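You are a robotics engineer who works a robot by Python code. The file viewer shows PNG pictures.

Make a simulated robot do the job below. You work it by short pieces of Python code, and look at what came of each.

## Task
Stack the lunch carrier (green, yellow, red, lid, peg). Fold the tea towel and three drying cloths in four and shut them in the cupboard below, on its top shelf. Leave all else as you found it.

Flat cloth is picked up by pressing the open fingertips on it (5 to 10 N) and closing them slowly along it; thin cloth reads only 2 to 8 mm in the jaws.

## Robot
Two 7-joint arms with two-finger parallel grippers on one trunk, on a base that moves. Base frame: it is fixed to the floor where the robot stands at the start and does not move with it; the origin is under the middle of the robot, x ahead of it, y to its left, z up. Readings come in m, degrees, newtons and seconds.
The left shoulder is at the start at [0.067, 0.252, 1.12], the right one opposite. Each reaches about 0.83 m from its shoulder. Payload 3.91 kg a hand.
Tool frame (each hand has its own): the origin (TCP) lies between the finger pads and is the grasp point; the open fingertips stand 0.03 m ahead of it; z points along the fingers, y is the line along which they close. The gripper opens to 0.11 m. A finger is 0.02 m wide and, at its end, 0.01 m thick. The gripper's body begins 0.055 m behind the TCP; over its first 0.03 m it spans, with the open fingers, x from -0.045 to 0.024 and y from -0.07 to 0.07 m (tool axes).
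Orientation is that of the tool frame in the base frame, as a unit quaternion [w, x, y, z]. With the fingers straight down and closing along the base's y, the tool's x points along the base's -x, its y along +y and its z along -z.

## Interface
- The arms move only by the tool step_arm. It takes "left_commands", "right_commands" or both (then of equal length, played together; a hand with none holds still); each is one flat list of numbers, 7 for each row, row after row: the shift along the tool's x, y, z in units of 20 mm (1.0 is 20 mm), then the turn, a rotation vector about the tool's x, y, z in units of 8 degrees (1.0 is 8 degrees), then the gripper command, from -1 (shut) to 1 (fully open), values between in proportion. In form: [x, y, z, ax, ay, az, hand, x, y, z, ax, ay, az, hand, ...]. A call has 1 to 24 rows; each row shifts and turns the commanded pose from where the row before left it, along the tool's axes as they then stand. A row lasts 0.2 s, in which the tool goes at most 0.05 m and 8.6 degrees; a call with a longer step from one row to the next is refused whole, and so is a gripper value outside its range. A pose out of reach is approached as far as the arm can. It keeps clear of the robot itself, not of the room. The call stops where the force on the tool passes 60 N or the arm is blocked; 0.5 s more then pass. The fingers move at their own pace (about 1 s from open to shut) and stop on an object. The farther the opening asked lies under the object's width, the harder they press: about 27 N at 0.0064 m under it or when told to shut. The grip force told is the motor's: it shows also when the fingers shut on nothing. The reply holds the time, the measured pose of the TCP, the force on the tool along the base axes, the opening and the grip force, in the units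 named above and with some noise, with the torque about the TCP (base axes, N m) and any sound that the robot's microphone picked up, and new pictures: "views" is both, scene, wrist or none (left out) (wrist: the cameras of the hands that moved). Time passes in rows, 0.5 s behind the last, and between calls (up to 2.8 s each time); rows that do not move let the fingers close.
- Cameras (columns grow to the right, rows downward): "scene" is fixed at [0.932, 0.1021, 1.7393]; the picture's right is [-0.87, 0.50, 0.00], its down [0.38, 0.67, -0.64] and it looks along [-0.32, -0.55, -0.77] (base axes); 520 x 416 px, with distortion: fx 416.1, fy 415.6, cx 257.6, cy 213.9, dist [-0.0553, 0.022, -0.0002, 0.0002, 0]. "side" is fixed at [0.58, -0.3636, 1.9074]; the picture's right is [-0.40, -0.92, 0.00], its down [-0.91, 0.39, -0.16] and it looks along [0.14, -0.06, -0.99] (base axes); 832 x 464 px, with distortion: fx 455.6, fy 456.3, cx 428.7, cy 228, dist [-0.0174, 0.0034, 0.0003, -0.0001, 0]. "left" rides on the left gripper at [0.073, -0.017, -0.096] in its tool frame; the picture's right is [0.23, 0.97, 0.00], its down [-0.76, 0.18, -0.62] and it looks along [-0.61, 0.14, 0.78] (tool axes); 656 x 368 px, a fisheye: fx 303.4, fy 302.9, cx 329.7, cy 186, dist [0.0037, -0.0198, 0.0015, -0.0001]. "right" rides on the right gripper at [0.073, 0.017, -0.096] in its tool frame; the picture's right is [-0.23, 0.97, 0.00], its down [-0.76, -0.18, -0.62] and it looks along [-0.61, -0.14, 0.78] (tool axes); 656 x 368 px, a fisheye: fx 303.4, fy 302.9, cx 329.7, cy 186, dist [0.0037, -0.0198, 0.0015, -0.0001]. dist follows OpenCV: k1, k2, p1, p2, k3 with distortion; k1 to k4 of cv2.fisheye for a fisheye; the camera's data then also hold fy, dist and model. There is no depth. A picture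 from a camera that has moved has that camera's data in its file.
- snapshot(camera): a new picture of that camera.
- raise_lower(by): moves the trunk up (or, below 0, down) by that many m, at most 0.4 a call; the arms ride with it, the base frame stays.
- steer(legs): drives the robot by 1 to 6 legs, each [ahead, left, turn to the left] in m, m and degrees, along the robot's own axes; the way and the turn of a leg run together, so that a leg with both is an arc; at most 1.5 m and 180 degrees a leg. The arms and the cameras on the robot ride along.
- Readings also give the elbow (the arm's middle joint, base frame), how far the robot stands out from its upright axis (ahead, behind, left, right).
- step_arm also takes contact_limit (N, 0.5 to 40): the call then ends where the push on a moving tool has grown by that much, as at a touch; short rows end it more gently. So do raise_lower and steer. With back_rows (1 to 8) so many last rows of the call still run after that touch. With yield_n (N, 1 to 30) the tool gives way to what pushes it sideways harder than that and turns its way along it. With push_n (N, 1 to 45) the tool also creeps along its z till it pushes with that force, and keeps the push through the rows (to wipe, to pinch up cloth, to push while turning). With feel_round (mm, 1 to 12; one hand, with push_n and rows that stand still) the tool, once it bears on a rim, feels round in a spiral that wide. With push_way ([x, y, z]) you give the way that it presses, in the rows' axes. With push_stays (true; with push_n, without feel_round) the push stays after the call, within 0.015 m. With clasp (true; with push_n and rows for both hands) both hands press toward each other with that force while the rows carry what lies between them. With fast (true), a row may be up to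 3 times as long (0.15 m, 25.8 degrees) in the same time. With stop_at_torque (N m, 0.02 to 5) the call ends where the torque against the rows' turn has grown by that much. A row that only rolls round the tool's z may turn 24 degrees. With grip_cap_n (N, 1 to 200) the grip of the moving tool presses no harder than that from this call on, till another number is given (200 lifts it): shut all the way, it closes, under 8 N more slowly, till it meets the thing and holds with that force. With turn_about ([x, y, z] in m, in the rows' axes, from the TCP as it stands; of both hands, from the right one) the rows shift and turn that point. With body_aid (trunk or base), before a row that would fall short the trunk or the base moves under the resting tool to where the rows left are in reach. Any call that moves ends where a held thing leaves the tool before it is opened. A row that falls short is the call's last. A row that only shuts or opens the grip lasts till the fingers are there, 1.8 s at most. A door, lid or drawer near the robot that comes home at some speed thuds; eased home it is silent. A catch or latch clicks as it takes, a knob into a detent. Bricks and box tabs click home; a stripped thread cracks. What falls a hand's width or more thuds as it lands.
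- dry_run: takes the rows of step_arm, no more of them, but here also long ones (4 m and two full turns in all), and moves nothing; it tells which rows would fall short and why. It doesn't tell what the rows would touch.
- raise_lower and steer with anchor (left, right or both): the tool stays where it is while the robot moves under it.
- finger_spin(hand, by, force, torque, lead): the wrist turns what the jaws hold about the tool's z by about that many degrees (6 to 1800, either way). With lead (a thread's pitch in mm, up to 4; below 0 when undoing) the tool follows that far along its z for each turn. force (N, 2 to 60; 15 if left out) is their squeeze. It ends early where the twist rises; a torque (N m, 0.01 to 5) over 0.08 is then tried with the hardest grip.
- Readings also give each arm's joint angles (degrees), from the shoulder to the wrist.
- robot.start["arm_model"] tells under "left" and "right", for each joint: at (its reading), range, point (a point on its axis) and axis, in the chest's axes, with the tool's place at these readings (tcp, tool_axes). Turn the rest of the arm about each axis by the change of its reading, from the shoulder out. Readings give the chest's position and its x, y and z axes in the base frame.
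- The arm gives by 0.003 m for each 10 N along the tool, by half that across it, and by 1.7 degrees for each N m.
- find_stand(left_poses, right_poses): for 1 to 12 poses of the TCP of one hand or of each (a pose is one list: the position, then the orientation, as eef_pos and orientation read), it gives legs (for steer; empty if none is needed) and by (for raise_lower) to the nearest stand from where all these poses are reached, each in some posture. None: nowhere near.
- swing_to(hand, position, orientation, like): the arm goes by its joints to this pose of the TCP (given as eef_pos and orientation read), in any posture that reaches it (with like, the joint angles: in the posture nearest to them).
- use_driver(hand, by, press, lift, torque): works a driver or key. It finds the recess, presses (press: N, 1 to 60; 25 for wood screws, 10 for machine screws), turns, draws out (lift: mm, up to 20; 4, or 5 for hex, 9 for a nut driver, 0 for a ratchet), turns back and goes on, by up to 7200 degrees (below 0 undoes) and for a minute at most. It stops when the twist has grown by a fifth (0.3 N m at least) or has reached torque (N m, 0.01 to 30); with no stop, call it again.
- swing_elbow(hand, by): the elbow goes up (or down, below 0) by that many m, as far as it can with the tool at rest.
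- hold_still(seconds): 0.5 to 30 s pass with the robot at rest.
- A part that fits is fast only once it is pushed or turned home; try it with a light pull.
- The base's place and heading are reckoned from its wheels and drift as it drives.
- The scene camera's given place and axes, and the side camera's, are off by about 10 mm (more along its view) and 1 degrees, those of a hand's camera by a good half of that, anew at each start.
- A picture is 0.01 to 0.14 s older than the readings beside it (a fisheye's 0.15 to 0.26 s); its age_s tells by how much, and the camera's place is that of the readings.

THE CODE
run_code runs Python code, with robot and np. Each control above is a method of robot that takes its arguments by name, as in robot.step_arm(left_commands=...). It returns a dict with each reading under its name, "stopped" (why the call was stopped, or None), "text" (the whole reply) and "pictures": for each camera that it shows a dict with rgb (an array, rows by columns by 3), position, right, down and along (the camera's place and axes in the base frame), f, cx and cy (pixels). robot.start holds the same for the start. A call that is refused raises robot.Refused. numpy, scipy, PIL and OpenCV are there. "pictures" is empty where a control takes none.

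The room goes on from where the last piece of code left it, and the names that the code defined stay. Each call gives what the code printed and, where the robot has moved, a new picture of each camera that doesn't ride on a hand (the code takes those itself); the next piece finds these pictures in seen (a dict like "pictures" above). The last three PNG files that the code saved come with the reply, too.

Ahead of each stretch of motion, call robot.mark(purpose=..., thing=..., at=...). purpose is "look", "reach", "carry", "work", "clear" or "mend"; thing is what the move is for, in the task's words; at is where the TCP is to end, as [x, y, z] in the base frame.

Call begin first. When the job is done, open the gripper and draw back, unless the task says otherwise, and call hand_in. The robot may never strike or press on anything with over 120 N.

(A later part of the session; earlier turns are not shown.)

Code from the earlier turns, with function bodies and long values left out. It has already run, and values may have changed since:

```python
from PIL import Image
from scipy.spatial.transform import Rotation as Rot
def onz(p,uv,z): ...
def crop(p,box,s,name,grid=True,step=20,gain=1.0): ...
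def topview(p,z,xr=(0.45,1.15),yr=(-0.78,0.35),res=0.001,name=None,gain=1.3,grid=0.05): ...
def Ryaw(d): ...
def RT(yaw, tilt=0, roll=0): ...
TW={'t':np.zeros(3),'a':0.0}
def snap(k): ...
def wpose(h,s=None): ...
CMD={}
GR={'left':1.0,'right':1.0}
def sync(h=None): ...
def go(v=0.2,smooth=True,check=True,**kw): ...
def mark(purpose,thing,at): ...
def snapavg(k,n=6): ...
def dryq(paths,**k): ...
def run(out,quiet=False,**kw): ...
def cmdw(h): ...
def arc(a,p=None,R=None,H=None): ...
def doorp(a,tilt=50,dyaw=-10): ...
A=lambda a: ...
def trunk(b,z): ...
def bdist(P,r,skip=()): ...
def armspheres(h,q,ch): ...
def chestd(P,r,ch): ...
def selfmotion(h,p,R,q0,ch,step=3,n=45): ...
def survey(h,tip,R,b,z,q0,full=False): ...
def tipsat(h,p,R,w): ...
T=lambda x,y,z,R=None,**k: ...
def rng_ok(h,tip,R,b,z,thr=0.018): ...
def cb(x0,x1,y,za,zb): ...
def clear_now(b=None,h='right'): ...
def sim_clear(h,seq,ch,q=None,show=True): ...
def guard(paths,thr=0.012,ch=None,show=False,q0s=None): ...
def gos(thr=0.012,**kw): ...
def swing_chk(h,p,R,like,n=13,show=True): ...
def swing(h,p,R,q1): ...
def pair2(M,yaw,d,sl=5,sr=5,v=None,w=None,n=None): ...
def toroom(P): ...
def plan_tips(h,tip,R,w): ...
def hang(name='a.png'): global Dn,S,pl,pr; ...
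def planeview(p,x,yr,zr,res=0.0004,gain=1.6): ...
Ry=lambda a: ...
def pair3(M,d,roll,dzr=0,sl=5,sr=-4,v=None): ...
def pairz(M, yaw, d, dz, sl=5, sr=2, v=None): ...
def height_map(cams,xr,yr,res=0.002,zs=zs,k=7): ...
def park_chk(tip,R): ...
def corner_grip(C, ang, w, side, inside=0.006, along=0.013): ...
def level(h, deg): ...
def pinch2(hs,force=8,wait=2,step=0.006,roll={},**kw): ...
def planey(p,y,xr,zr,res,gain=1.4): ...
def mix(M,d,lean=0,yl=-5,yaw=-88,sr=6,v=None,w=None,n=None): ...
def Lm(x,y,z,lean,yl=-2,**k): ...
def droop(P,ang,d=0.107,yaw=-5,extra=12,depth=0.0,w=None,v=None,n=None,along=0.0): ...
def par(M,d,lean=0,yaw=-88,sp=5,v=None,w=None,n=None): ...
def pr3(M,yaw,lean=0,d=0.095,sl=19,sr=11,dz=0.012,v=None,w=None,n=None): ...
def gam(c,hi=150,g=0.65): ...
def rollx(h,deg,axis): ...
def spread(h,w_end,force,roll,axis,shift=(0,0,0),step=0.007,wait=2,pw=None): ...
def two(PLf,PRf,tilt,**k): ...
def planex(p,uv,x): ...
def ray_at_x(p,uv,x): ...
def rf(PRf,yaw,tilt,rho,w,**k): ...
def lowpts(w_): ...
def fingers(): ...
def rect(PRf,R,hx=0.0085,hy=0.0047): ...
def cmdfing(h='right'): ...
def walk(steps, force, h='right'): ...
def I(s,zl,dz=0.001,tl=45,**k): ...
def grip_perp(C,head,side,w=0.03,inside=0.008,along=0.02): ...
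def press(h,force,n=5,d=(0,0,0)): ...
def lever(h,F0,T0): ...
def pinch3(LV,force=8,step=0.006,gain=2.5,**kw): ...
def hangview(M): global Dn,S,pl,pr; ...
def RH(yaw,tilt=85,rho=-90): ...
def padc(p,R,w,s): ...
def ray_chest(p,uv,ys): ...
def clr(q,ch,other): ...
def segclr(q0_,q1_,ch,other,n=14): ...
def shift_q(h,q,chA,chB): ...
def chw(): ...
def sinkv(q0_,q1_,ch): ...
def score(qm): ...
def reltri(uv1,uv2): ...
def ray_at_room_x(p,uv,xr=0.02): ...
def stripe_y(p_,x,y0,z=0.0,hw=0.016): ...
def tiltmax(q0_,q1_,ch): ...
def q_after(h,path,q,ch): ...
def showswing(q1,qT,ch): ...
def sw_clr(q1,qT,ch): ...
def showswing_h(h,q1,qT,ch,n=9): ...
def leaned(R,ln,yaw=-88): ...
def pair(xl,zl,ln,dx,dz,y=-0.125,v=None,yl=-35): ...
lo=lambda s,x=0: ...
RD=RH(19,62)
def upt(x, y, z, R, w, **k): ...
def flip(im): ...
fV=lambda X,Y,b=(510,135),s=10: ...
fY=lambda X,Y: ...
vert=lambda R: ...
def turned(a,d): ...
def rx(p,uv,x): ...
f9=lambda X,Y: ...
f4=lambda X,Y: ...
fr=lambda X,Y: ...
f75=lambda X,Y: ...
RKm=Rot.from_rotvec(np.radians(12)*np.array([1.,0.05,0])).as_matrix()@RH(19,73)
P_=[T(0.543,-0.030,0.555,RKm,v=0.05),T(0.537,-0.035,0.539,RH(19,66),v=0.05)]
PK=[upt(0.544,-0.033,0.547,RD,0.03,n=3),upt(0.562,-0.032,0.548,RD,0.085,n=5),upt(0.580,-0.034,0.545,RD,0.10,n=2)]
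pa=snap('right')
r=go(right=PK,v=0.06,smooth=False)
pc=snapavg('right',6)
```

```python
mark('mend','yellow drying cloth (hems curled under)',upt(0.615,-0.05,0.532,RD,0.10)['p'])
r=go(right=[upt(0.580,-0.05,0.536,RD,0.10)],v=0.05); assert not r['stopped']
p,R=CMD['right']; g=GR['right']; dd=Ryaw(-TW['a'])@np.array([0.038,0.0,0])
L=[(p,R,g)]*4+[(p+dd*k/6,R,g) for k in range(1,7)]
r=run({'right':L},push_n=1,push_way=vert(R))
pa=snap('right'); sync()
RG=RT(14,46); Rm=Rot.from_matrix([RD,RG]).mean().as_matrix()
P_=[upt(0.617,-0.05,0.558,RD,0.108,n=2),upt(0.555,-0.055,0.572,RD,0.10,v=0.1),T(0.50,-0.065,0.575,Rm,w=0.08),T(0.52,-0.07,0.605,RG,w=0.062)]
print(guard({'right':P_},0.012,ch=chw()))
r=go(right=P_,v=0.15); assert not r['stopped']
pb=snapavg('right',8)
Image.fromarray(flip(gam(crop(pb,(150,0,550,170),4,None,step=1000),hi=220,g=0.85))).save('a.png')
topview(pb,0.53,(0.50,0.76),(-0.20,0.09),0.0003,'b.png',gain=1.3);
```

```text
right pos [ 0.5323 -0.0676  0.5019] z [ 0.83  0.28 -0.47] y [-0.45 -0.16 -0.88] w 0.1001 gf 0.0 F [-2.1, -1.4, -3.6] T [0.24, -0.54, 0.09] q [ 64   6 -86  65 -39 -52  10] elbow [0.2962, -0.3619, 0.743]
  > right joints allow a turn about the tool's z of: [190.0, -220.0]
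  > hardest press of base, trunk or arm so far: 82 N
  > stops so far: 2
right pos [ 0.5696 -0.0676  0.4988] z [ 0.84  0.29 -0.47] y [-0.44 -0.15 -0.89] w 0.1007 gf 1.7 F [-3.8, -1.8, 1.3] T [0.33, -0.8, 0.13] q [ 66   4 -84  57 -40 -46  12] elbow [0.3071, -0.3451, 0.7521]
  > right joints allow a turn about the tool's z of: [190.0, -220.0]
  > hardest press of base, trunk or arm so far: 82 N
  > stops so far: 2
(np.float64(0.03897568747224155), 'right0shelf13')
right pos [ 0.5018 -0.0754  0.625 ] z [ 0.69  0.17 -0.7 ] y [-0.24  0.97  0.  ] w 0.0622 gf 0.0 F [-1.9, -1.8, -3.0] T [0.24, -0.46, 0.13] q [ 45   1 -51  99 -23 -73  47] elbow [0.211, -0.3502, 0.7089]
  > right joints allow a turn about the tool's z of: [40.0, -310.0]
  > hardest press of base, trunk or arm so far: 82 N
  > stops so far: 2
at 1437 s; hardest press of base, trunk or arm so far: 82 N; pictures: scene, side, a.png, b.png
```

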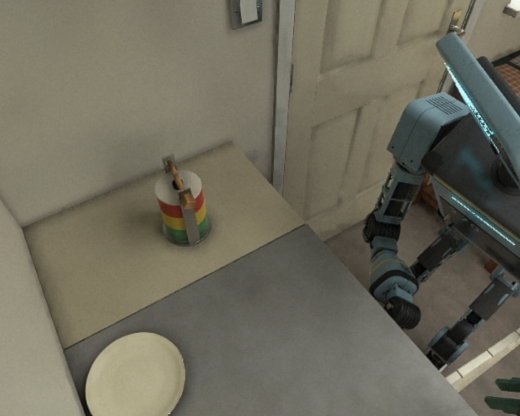

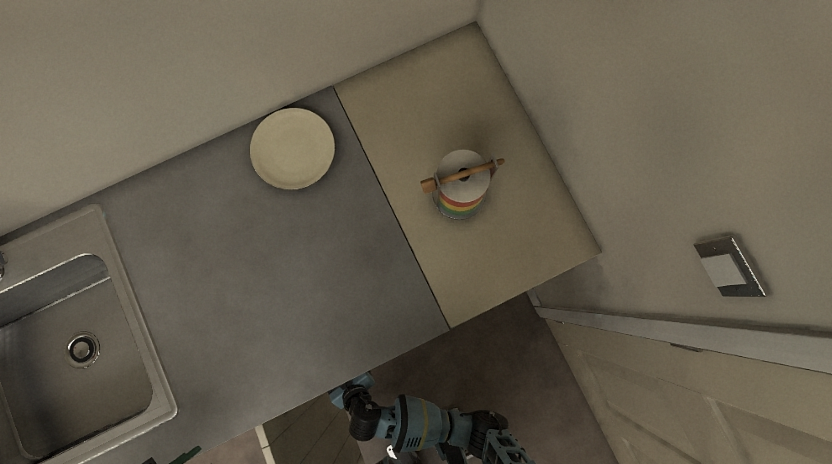

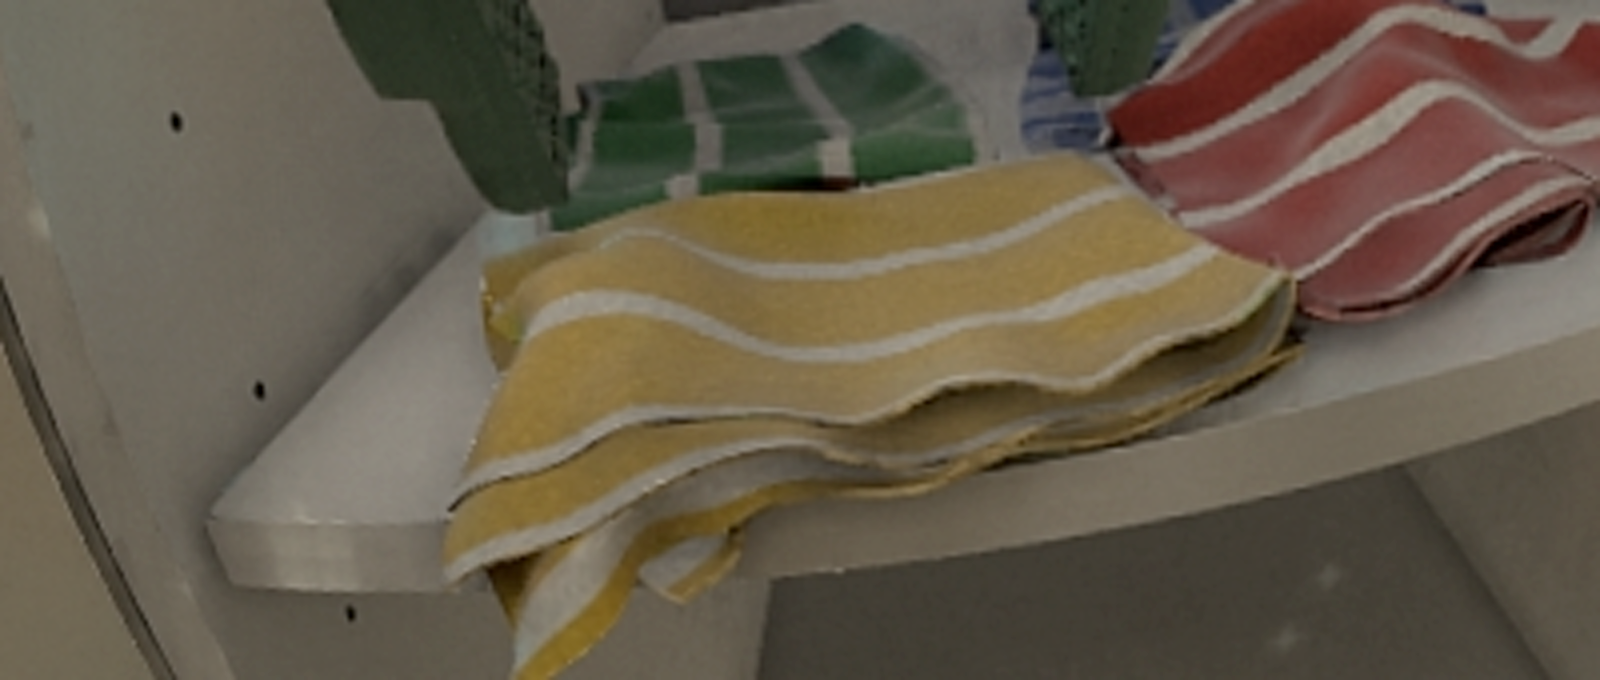

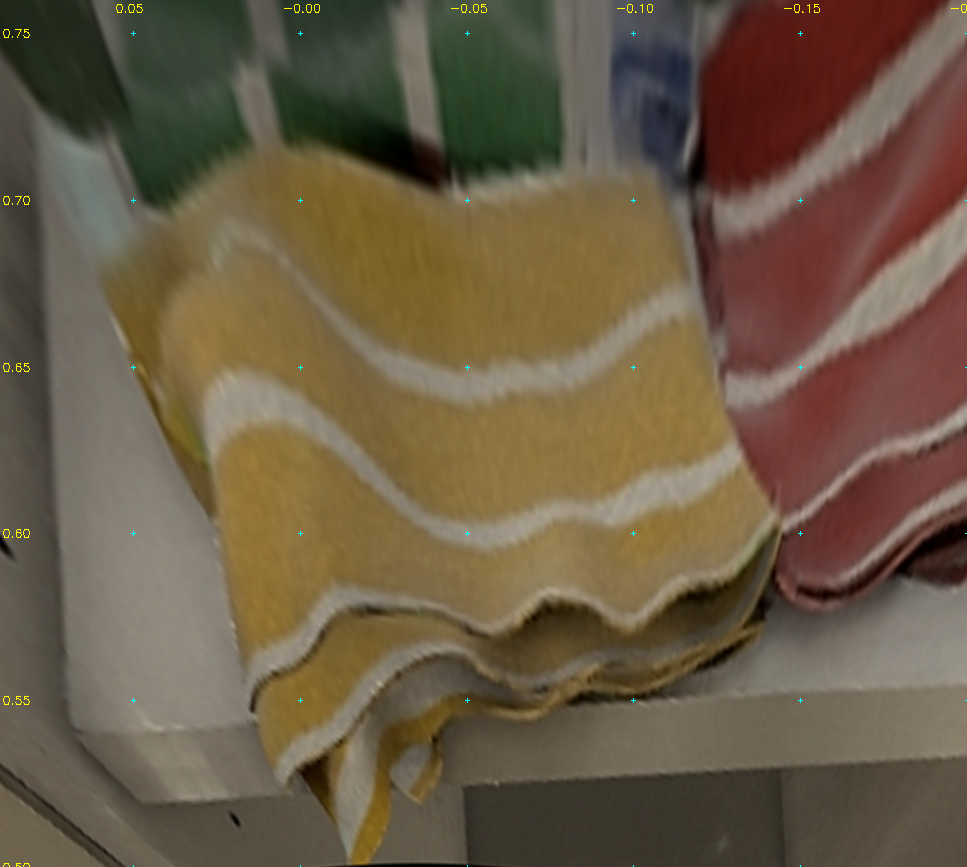

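```python
RG=RT(14,48)
def rolled(R,deg,yaw=10): return Rot.from_rotvec(np.radians(deg)*np.array([np.cos(np.radians(yaw)),np.sin(np.radians(yaw)),0])).as_matrix()@R
P_=[T(0.61,-0.066,0.575,RG,w=0.062),T(0.628,-0.064,0.555,RG),T(0.628,-0.064,0.540,RG,v=0.06)]
PU=[T(0.628,-0.055,0.58,RG),T(0.625,-0.03,0.64,rolled(RG,10)),T(0.625,0.005,0.635,rolled(RG,30))]
print(guard({'right':P_+PU},None,ch=chw(),show=True)); print(dryq({'right':P_+PU}))
guard({'right':P_},0.012,ch=chw())
mark('mend','yellow drying cloth (hems curled under)',P_[-1]['p'])
r=go(right=P_,v=0.12); assert not r['stopped']
F0=np.array([-1.9,-1.8,-3.0]); T0=np.array([0.24,-0.46,0.13])
p,R=CMD['right']; g=GR['right']
r=run({'right':[(p,R,g)]*6},push_n=5,push_way=vert(R))
LV={'right':lever('right',F0,T0)}
r=pinch3(LV,5,step=0.0065,push_way=vert(R)); sync()
pa=snapavg('right',4)
Image.fromarray(flip(gam(crop(pa,(60,0,656,220),3,None,step=1000),hi=210,g=0.8))).save('a.png')
```

```text
right 0 [ 0.588 -0.071  0.595] min 0.072 lwall13 [ 54  -1 -47  80 -20 -59  48] elbow [ 0.26 -0.35  0.73] err 0.000
   right 1 [ 0.606 -0.069  0.575] min 0.071 lwall13 [ 57  -2 -47  72 -20 -54  50] elbow [ 0.27 -0.34  0.73] err 0.000
   right 2 [ 0.606 -0.069  0.56 ] min 0.070 shelf14 [ 57  -3 -47  68 -21 -51  52] elbow [ 0.27 -0.34  0.74] err 0.000
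   right 3 [ 0.606 -0.06   0.6  ] min 0.062 lwall13 [ 58  -3 -47  75 -19 -58  48] elbow [ 0.28 -0.34  0.74] err 0.000
   right 4 [ 0.604 -0.039  0.659] min 0.030 counter10 [ 58  -4 -44  84 -12 -61  47] elbow [ 0.28 -0.33  0.74] err 0.000
   right 5 [ 0.605 -0.01   0.652] min 0.041 counter10 [ 55  -5 -40  80  -3 -45  52] elbow [ 0.27 -0.33  0.73] err 0.000
(np.float64(0.02963439803604133), 'right4counter10')
every row is in reach
right pos [ 0.6083 -0.0698  0.5579] z [ 0.71  0.18 -0.68] y [-0.24  0.97  0.  ] w 0.0622 gf 0.0 F [-2.1, -1.6, -2.8] T [0.23, -0.47, 0.12] q [ 57  -4 -46  68 -20 -51  51] elbow [0.273, -0.316, 0.737]
  > right joints allow a turn about the tool's z of: [50.0, -300.0]
  > hardest press of base, trunk or arm so far: 82 N
  > stops so far: 2
right pos [ 0.608  -0.0694  0.5552] z [ 0.72  0.18 -0.67] y [-0.24  0.97 -0.  ] w 0.0622 gf 0.3 F [-2.9, -3.2, 5.8] T [0.22, -0.58, 0.12] q [ 57  -4 -46  67 -22 -50  51] elbow [0.2719, -0.315, 0.7368]
  > left_mean force: [0.64, -1.25, -0.33]
  > right_mean force: [-2.85, -2.82, 3.25]
  > right joints allow a turn about the tool's z of: [50.0, -300.0]
  > hardest press of base, trunk or arm so far: 82 N
  > stops so far: 2
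right dF [-1.  -1.4  8.8] dT [-0.02 -0.12 -0.01] lever along +y -0.0024 of 0.0361 tip z 0.5351
right pos [ 0.6088 -0.0692  0.5552] z [ 0.72  0.18 -0.67] y [-0.24  0.97  0.  ] w 0.0113 gf 26.9 F [-2.3, -2.9, 5.2] T [0.19, -0.57, 0.1] q [ 57  -4 -46  67 -21 -50  51] elbow [0.2718, -0.316, 0.737]
  > left_mean force: [0.64, -1.26, -0.31]
  > right_mean force: [-2.2, -2.42, 5.1]
  > right joints allow a turn about the tool's z of: [50.0, -300.0]
  > hardest press of base, trunk or arm so far: 82 N
  > stops so far: 2
at 1443 s; hardest press of base, trunk or arm so far: 82 N; pictures: scene, side, a.png
```

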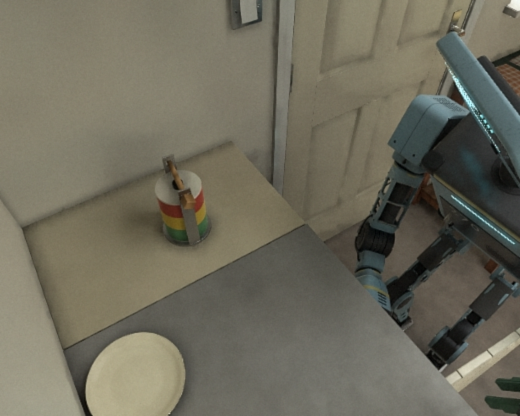

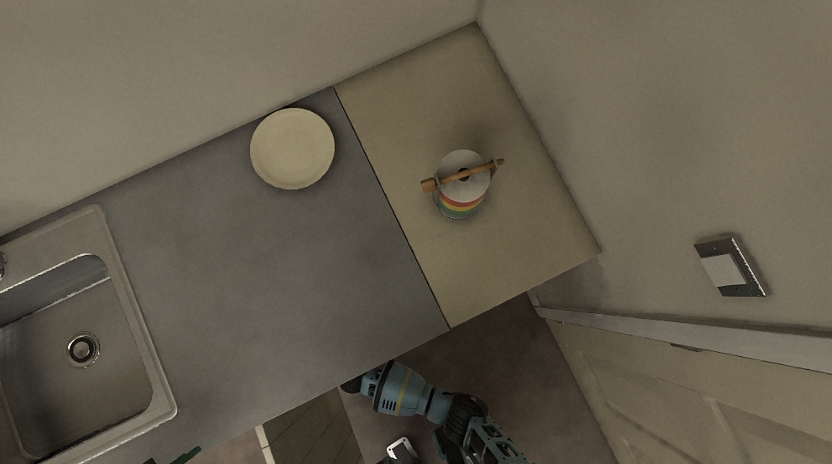

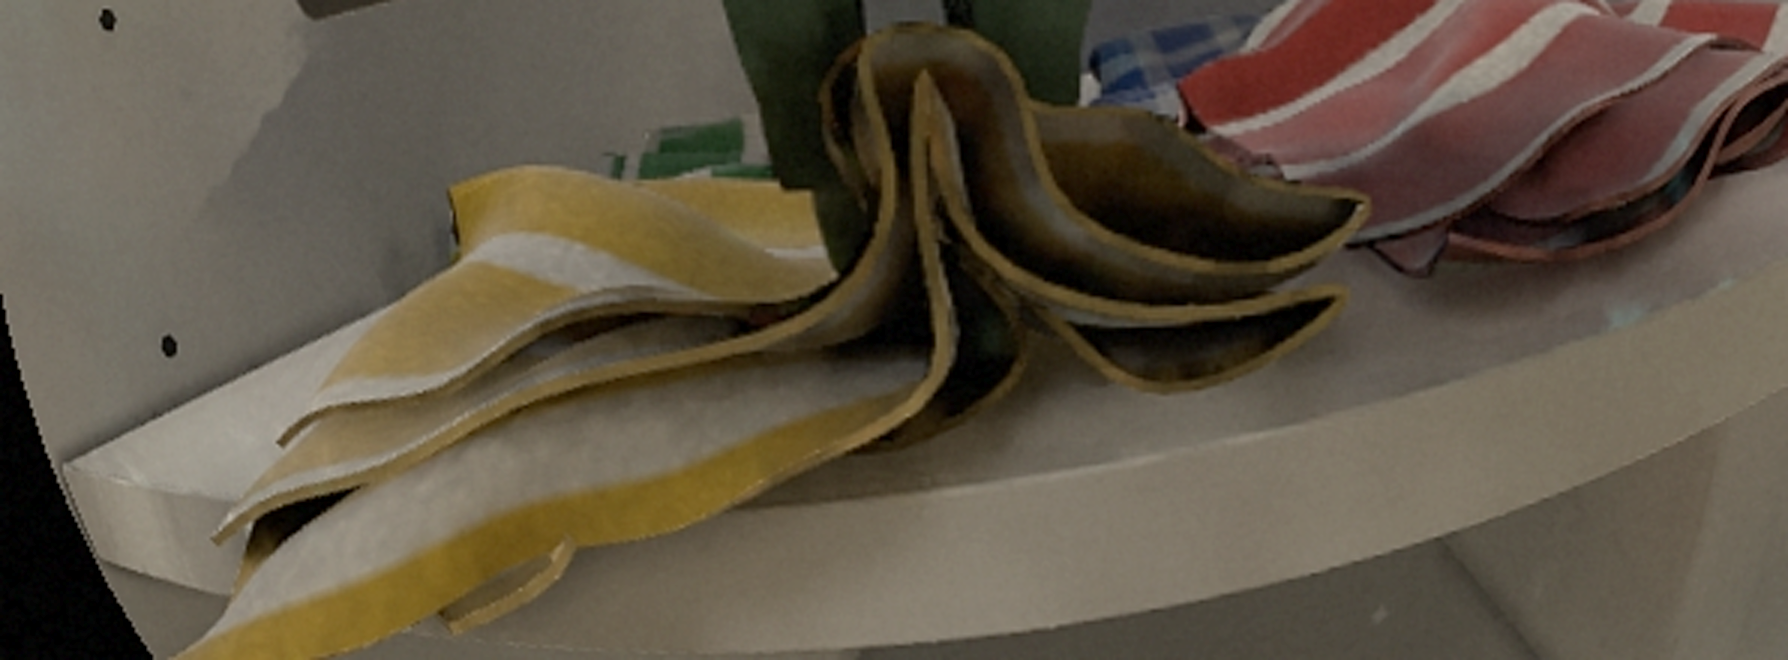

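```python
RGa=RT(8,48)
PU=[T(0.629,-0.060,0.575,RG,v=0.06),T(0.632,-0.035,0.642,rolled(RGa,10),v=0.08)]
print(guard({'right':PU},0.015,ch=chw(),show=True))
mark('mend','yellow drying cloth (hems curled under)',PU[-1]['p'])
r=go(right=PU,v=0.1); assert not r['stopped']
pa=snapavg('right',6)
Image.fromarray(flip(gam(crop(pa,(120,0,600,220),4,None,step=1000),hi=200,g=0.7))).save('a.png')
```

```text
right 0 [ 0.607 -0.065  0.595] min 0.067 lwall13 [ 57  -3 -46  74 -19 -57  48] elbow [ 0.28 -0.34  0.74] err 0.000
   right 1 [ 0.611 -0.042  0.662] min 0.024 counter10 [ 58  -7 -42  81 -17 -64  51] elbow [ 0.28 -0.32  0.74] err 0.000
(np.float64(0.024280137286004602), 'right1counter10')
right pos [ 0.6109 -0.0417  0.658 ] z [ 0.71  0.21 -0.67] y [-0.13  0.98  0.17] w 0.0106 gf 26.0 F [-2.1, -1.8, -3.4] T [0.24, -0.48, 0.13] q [ 58  -7 -42  81 -17 -64  50] elbow [0.275, -0.2951, 0.7441]
  > right joints allow a turn about the tool's z of: [30.0, -310.0]
  > hardest press of base, trunk or arm so far: 82 N
  > stops so far: 2
at 1446 s; hardest press of base, trunk or arm so far: 82 N; pictures: scene, side, a.png
```

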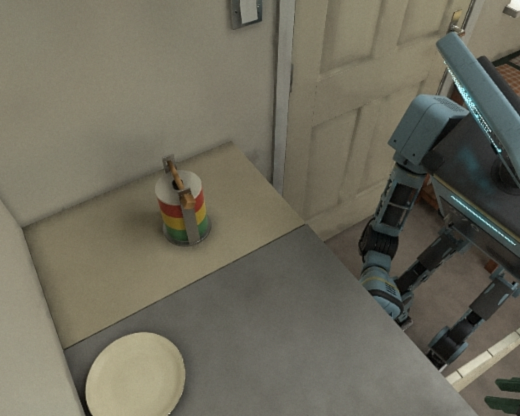

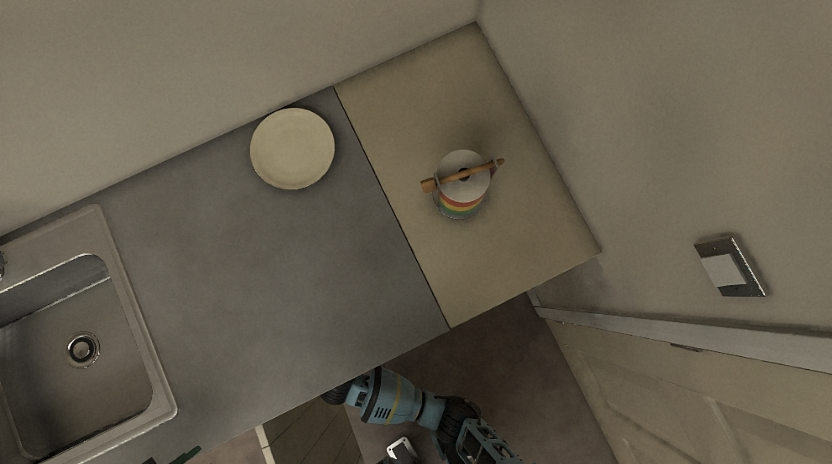

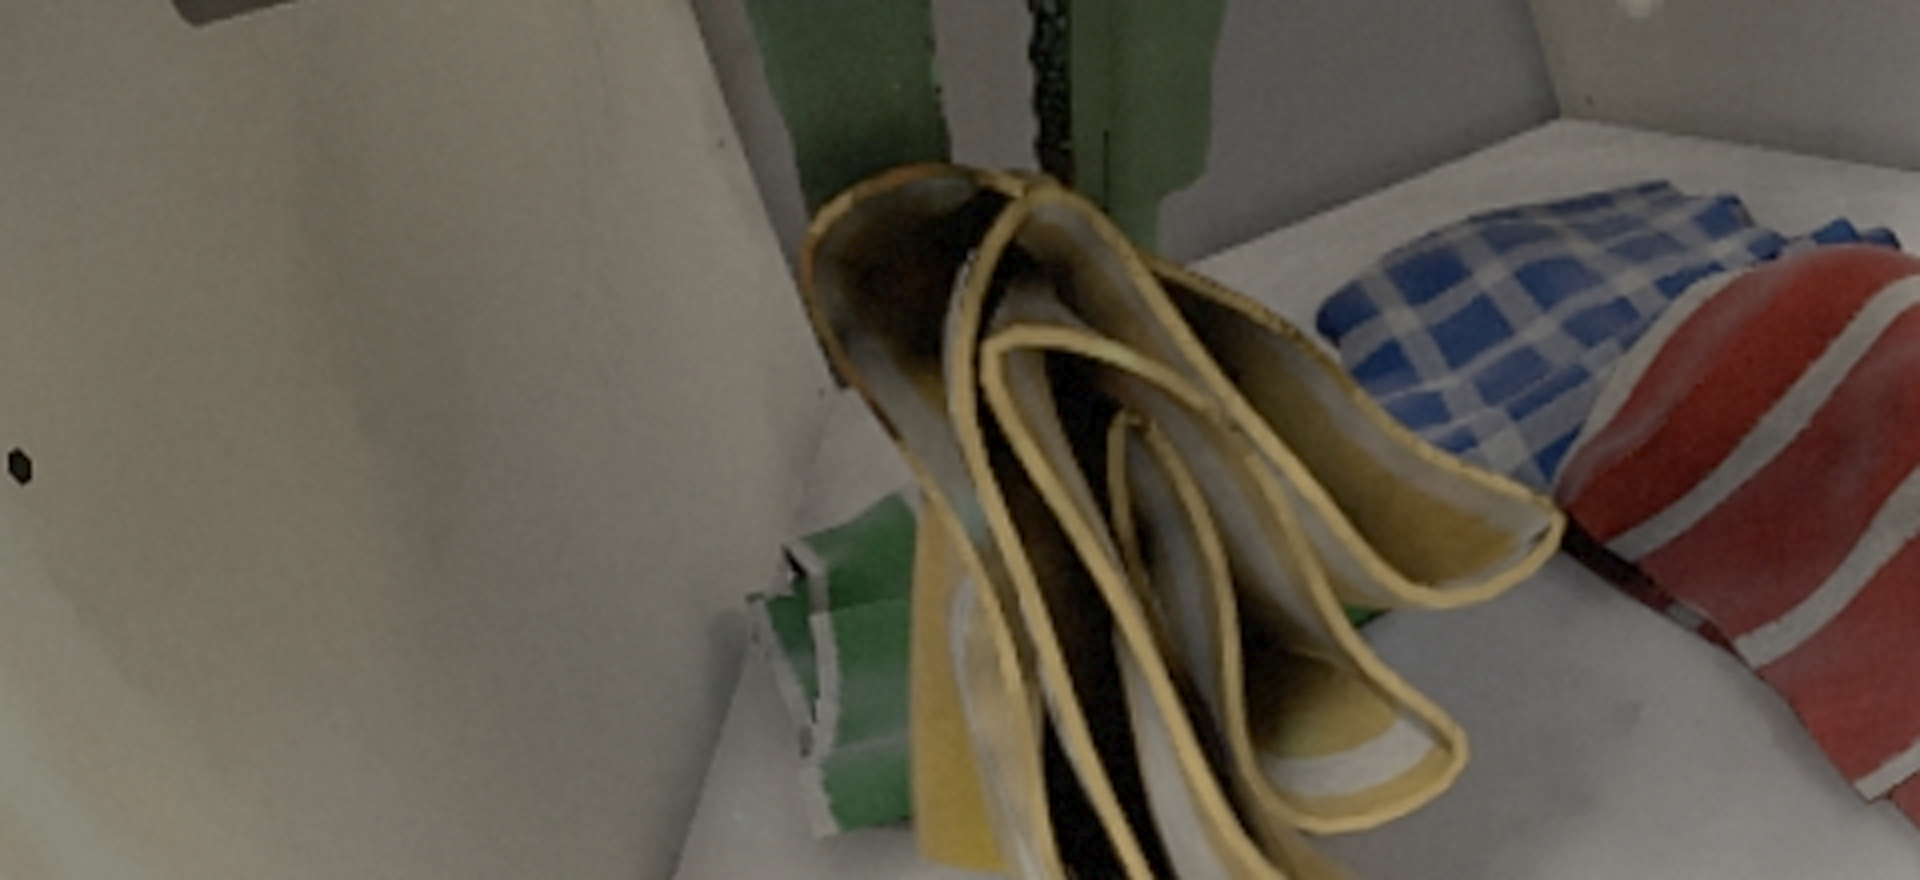

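```python
f4b=lambda X,Y:np.array([600-X/4-.5,220-Y/4-.5])
print(pa['position'])
for nm,X,Y,xs in(('far hem corner',920,860,(0.66,0.68,0.70)),('L1 low',1050,870,(0.56,0.575,0.59)),('L2 low',1150,870,(0.555,0.565,0.58)),('L3 low',1270,870,(0.55,0.56,0.575)),('L4 low',1335,870,(0.56,0.575)),('top wing R',1560,520,(0.565,0.58)),('low wing R',1462,750,(0.565,0.58)),('crest',1040,190,(0.56,0.575))):
    print(nm,[rx(pa,f4b(X,Y),x) for x in xs])
p,R=wpose('right'); print(p+0.03*R[:,2])
pl=snap('left'); D1=snapavg('side',4)
Image.fromarray(gam(crop(pl,(0,0,656,368),2,None,step=50),hi=200,g=0.7)).save('a.png')
```

```text
[ 0.486  -0.0506  0.67  ]
far hem corner [array([0.66 , 0.021, 0.538]), array([0.68 , 0.029, 0.523]), array([0.7  , 0.037, 0.507])]
L1 low [array([ 0.56 , -0.029,  0.61 ]), array([ 0.575, -0.025,  0.597]), array([ 0.59 , -0.021,  0.585])]
L2 low [array([ 0.555, -0.037,  0.611]), array([ 0.565, -0.035,  0.603]), array([ 0.58 , -0.032,  0.59 ])]
L3 low [array([ 0.55 , -0.046,  0.612]), array([ 0.56 , -0.045,  0.603]), array([ 0.575, -0.044,  0.589])]
L4 low [array([ 0.56 , -0.05 ,  0.601]), array([ 0.575, -0.049,  0.586])]
top wing R [array([ 0.565, -0.074,  0.621]), array([ 0.58 , -0.079,  0.612])]
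low wing R [array([ 0.565, -0.062,  0.604]), array([ 0.58 , -0.065,  0.591])]
crest [array([ 0.56 , -0.047,  0.659]), array([ 0.575, -0.046,  0.657])]
[ 0.6322 -0.0353  0.6379]
at 1447 s; hardest press of base, trunk or arm so far: 82 N; pictures: a.png
```

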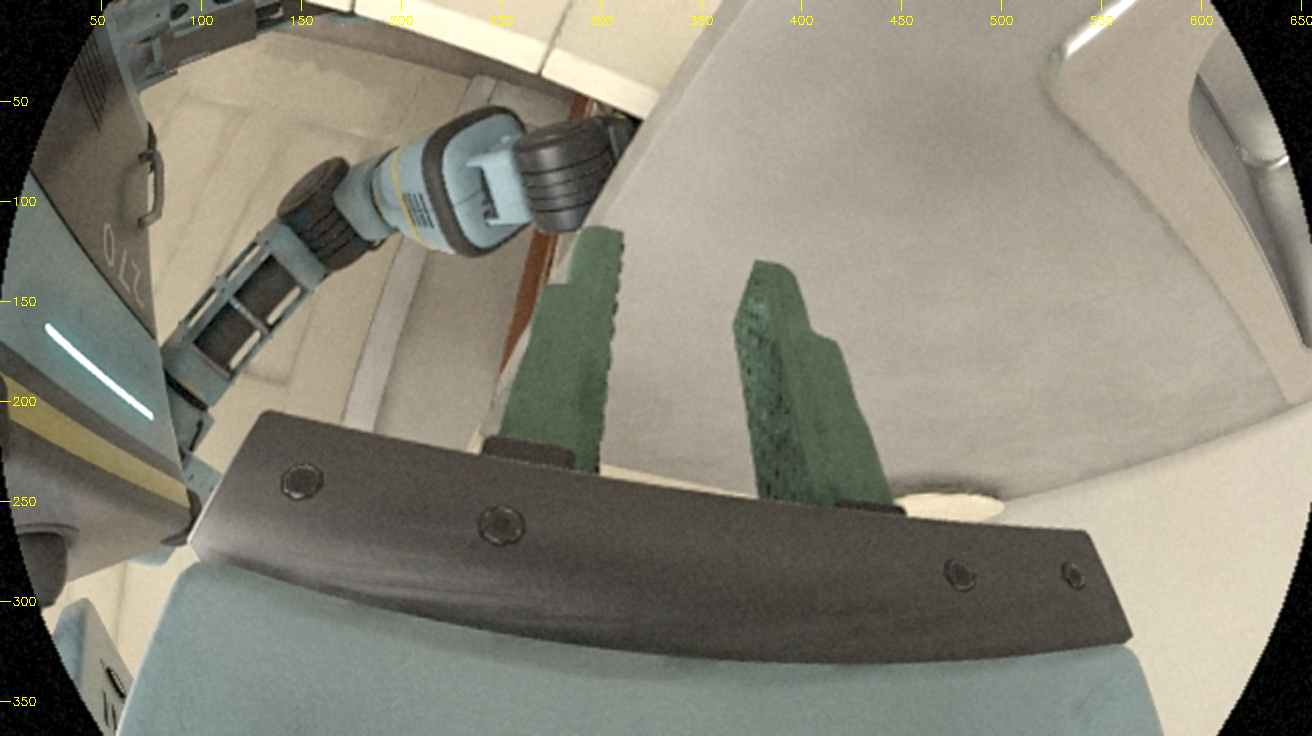

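```python
PD=[T(0.641,0.002,0.638,rolled(RGa,28)),T(0.642,-0.010,0.616,rolled(RGa,28),v=0.06),T(0.641,-0.042,0.593,rolled(RGa,22),v=0.07),T(0.640,-0.072,0.570,rolled(RGa,8),v=0.07)]
PE=[T(0.638,-0.085,0.556,rolled(RGa,-8),v=0.06),T(0.636,-0.068,0.539,RGa,v=0.05)]
print(guard({'right':PD+PE},0.015,ch=chw(),show=True)); print(dryq({'right':PD+PE}))
mark('mend','yellow drying cloth (hems curled under)',PE[-1]['p'])
r=go(right=PD,v=0.1); assert not r['stopped']
pa=snapavg('right',6)
Image.fromarray(flip(gam(crop(pa,(120,0,600,220),4,None,step=1000),hi=200,g=0.7))).save('a.png')
```

```text
right 0 [ 0.621 -0.01   0.656] min 0.031 counter10 [ 57  -9 -37  77  -8 -50  55] elbow [ 0.27 -0.31  0.74] err 0.000
   right 1 [ 0.622 -0.022  0.634] min 0.046 lwall13 [ 56  -7 -37  75  -7 -46  55] elbow [ 0.27 -0.32  0.74] err 0.000
   right 2 [ 0.62  -0.053  0.612] min 0.063 lwall13 [ 55  -4 -38  76 -10 -47  54] elbow [ 0.27 -0.33  0.73] err 0.000
   right 3 [ 0.618 -0.078  0.59 ] min 0.078 lwall13 [ 55  -4 -41  74 -19 -53  52] elbow [ 0.27 -0.34  0.73] err 0.000
   right 4 [ 0.615 -0.085  0.576] min 0.073 shelf12 [ 57  -6 -45  67 -30 -60  52] elbow [ 0.27 -0.32  0.74] err 0.000
   right 5 [ 0.614 -0.071  0.559] min 0.065 shelf12 [ 57  -7 -43  64 -27 -52  56] elbow [ 0.27 -0.32  0.74] err 0.000
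(np.float64(0.03141753522908136), 'right0counter10')
every row is in reach
right pos [ 0.6176 -0.0784  0.5862] z [ 0.71  0.19 -0.67] y [-0.13  0.98  0.13] w 0.0105 gf 26.1 F [-2.1, -1.5, -2.9] T [0.21, -0.47, 0.11] q [ 55  -4 -41  73 -18 -53  52] elbow [0.2661, -0.317, 0.7329]
  > right joints allow a turn about the tool's z of: [40.0, -310.0]
  > hardest press of base, trunk or arm so far: 82 N
  > stops so far: 2
at 1450 s; hardest press of base, trunk or arm so far: 82 N; pictures: scene, side, a.png
```

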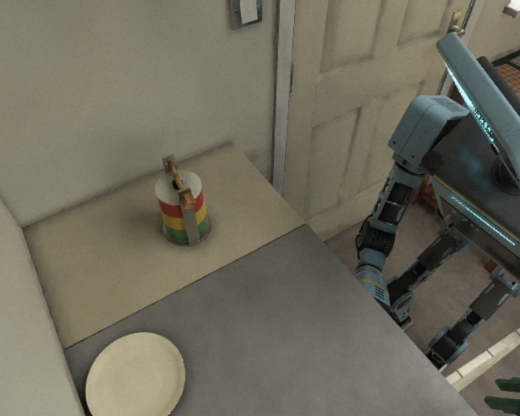

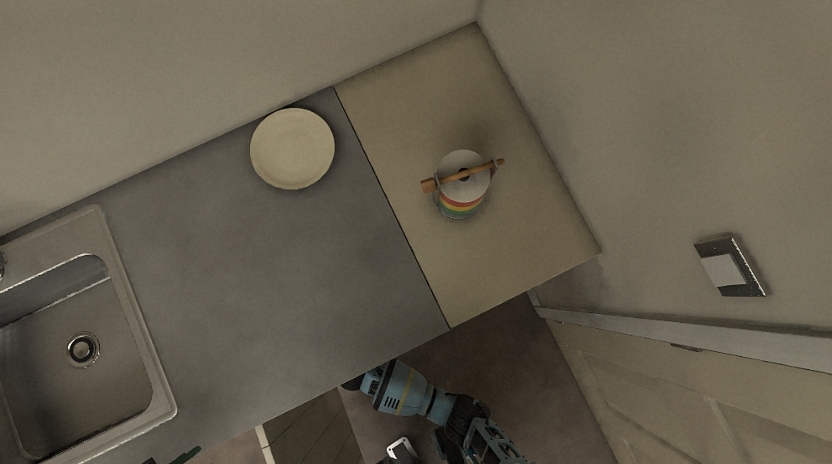

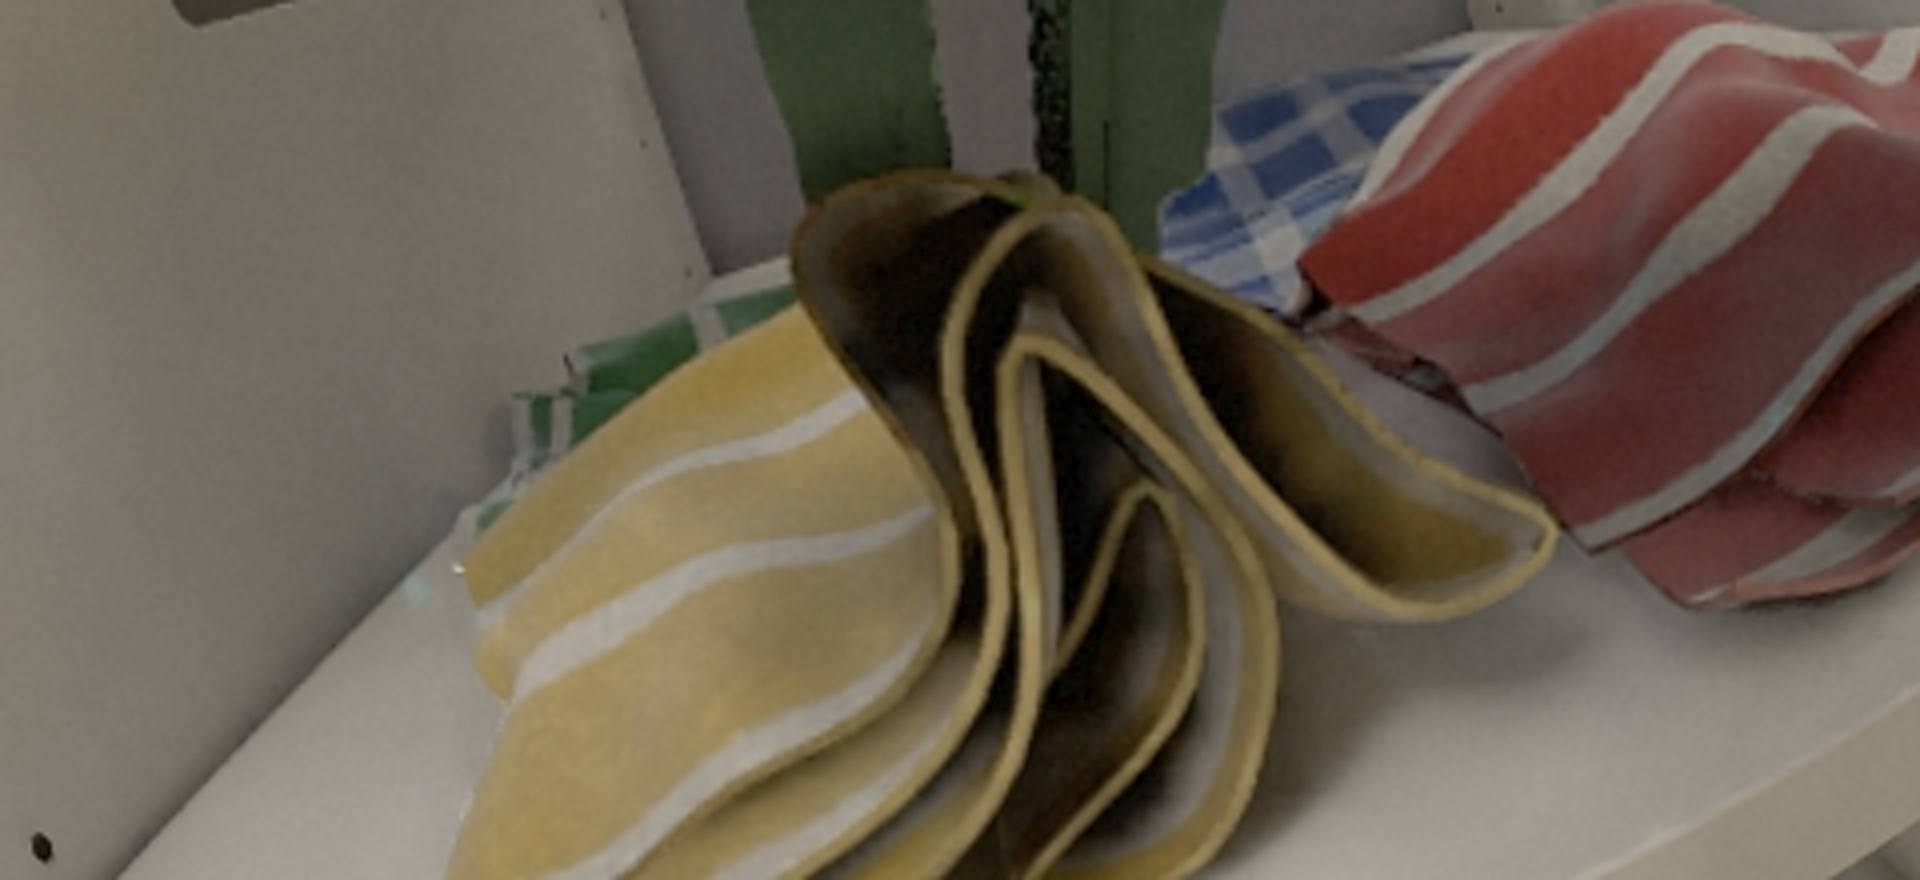

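```python
PD=[T(0.641,-0.082,0.596,rolled(RGa,-18),v=0.06)]
print(guard({'right':PD},0.015,ch=chw(),show=True))
r=go(right=PD,v=0.08); assert not r['stopped']
pa=snapavg('right',6)
Image.fromarray(flip(gam(crop(pa,(120,0,600,220),4,None,step=1000),hi=200,g=0.7))).save('a.png')
```

```text
right 0 [ 0.618 -0.079  0.615] min 0.059 lwall13 [ 60  -8 -48  69 -32 -70  46] elbow [ 0.29 -0.31  0.75] err 0.000
(np.float64(0.0585064276516697), 'right0lwall13')
right pos [ 0.6175 -0.0795  0.6111] z [ 0.77 -0.1  -0.63] y [-0.13  0.94 -0.31] w 0.0102 gf 25.8 F [-1.3, -2.2, -3.4] T [0.15, -0.44, 0.26] q [ 60  -8 -47  68 -33 -70  46] elbow [0.2821, -0.286, 0.7489]
  > right joints allow a turn about the tool's z of: [50.0, -280.0]
  > hardest press of base, trunk or arm so far: 82 N
  > stops so far: 2
at 1452 s; hardest press of base, trunk or arm so far: 82 N; pictures: scene, side, a.png
```

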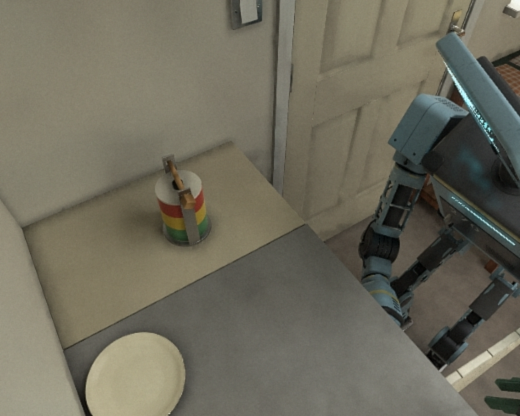

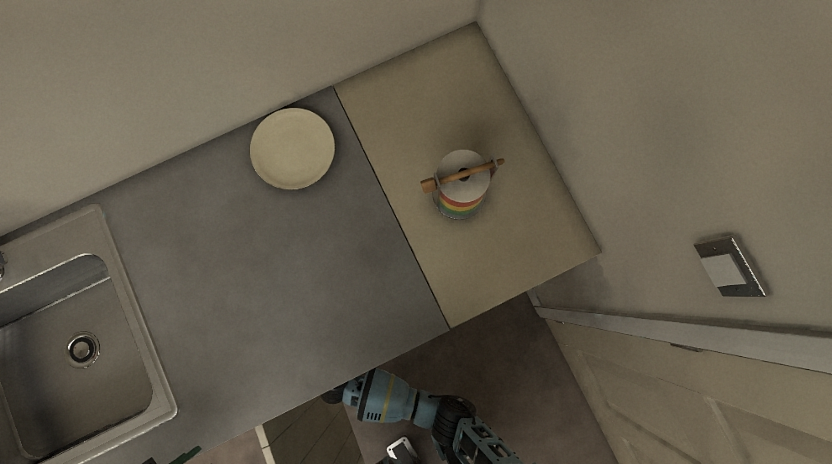

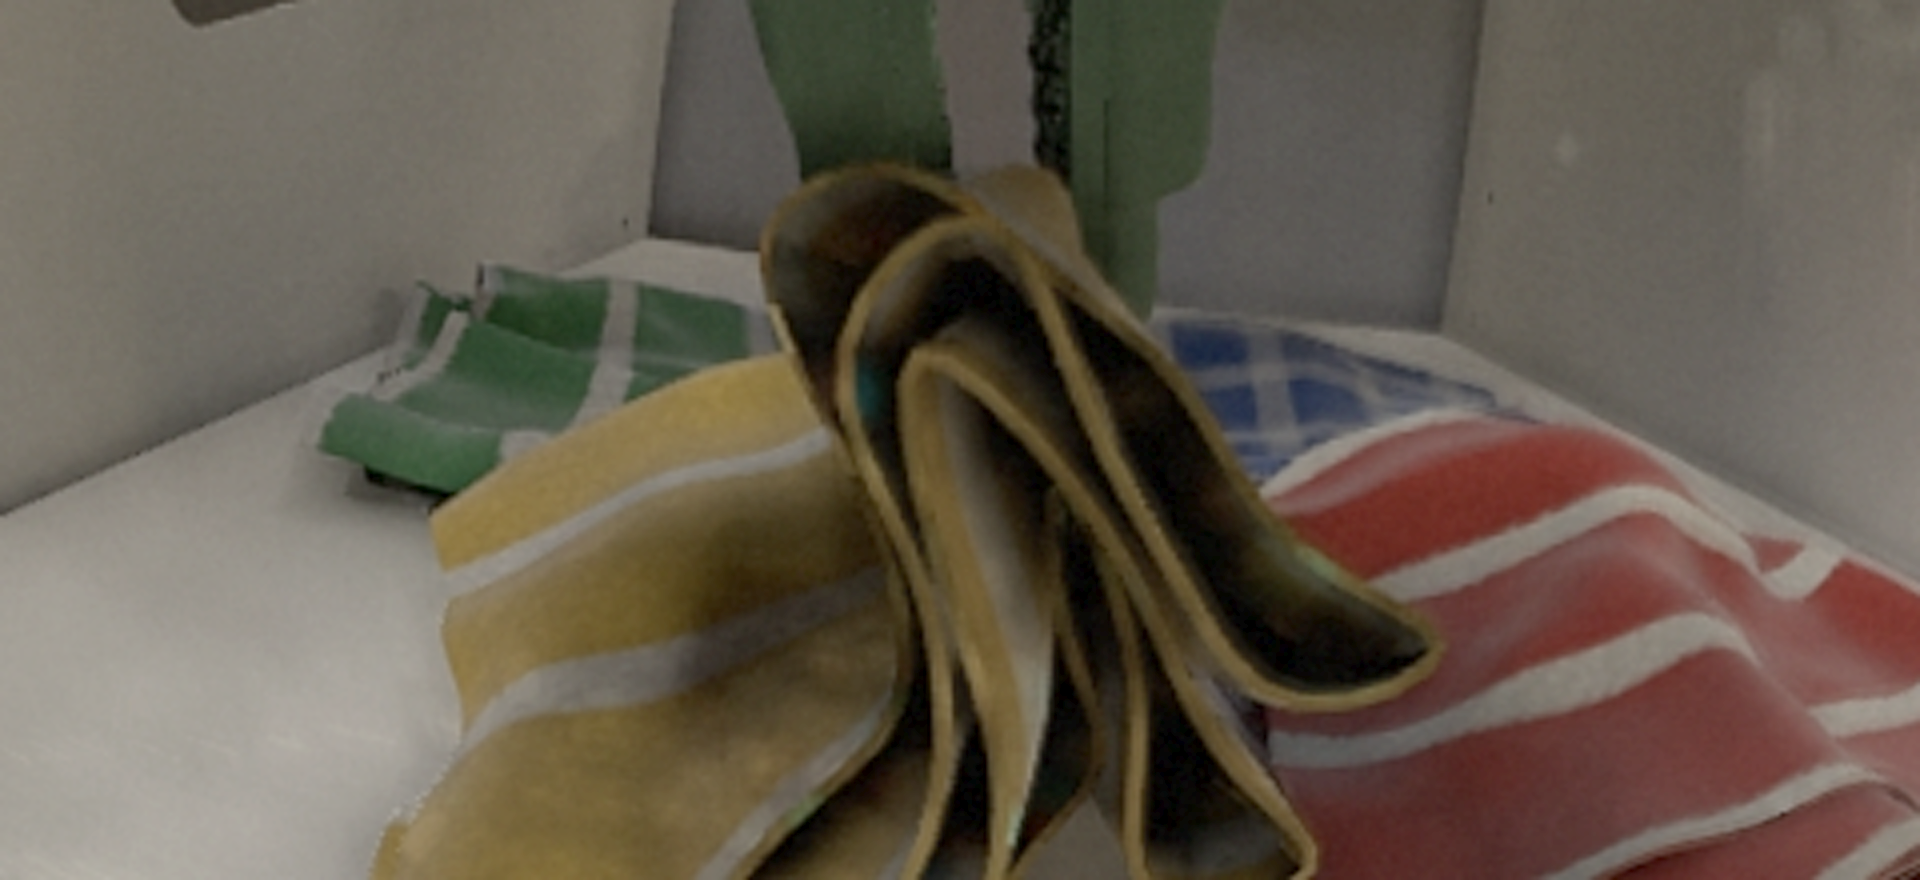

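```python
PE=[T(0.639,-0.074,0.568,rolled(RGa,-18),v=0.05),T(0.637,-0.064,0.549,rolled(RGa,-8),v=0.05),T(0.636,-0.061,0.540,RGa,v=0.04)]
mark('mend','yellow drying cloth (hems curled under)',PE[-1]['p'])
r=go(right=PE,v=0.08); assert not r['stopped']
pa=snapavg('right',6)
Image.fromarray(flip(gam(crop(pa,(60,0,656,220),3,None,step=1000),hi=200,g=0.7))).save('a.png')
```

```text
right pos [ 0.6135 -0.0644  0.5588] z [ 0.73  0.1  -0.67] y [-0.14  0.99 -0.01] w 0.0105 gf 26.1 F [-1.4, -2.4, 1.6] T [0.18, -0.56, 0.17] q [ 58  -8 -45  63 -27 -53  57] elbow [0.2719, -0.2931, 0.742]
  > right joints allow a turn about the tool's z of: [40.0, -300.0]
  > hardest press of base, trunk or arm so far: 82 N
  > stops so far: 2
at 1454 s; hardest press of base, trunk or arm so far: 82 N; pictures: scene, side, a.png
```

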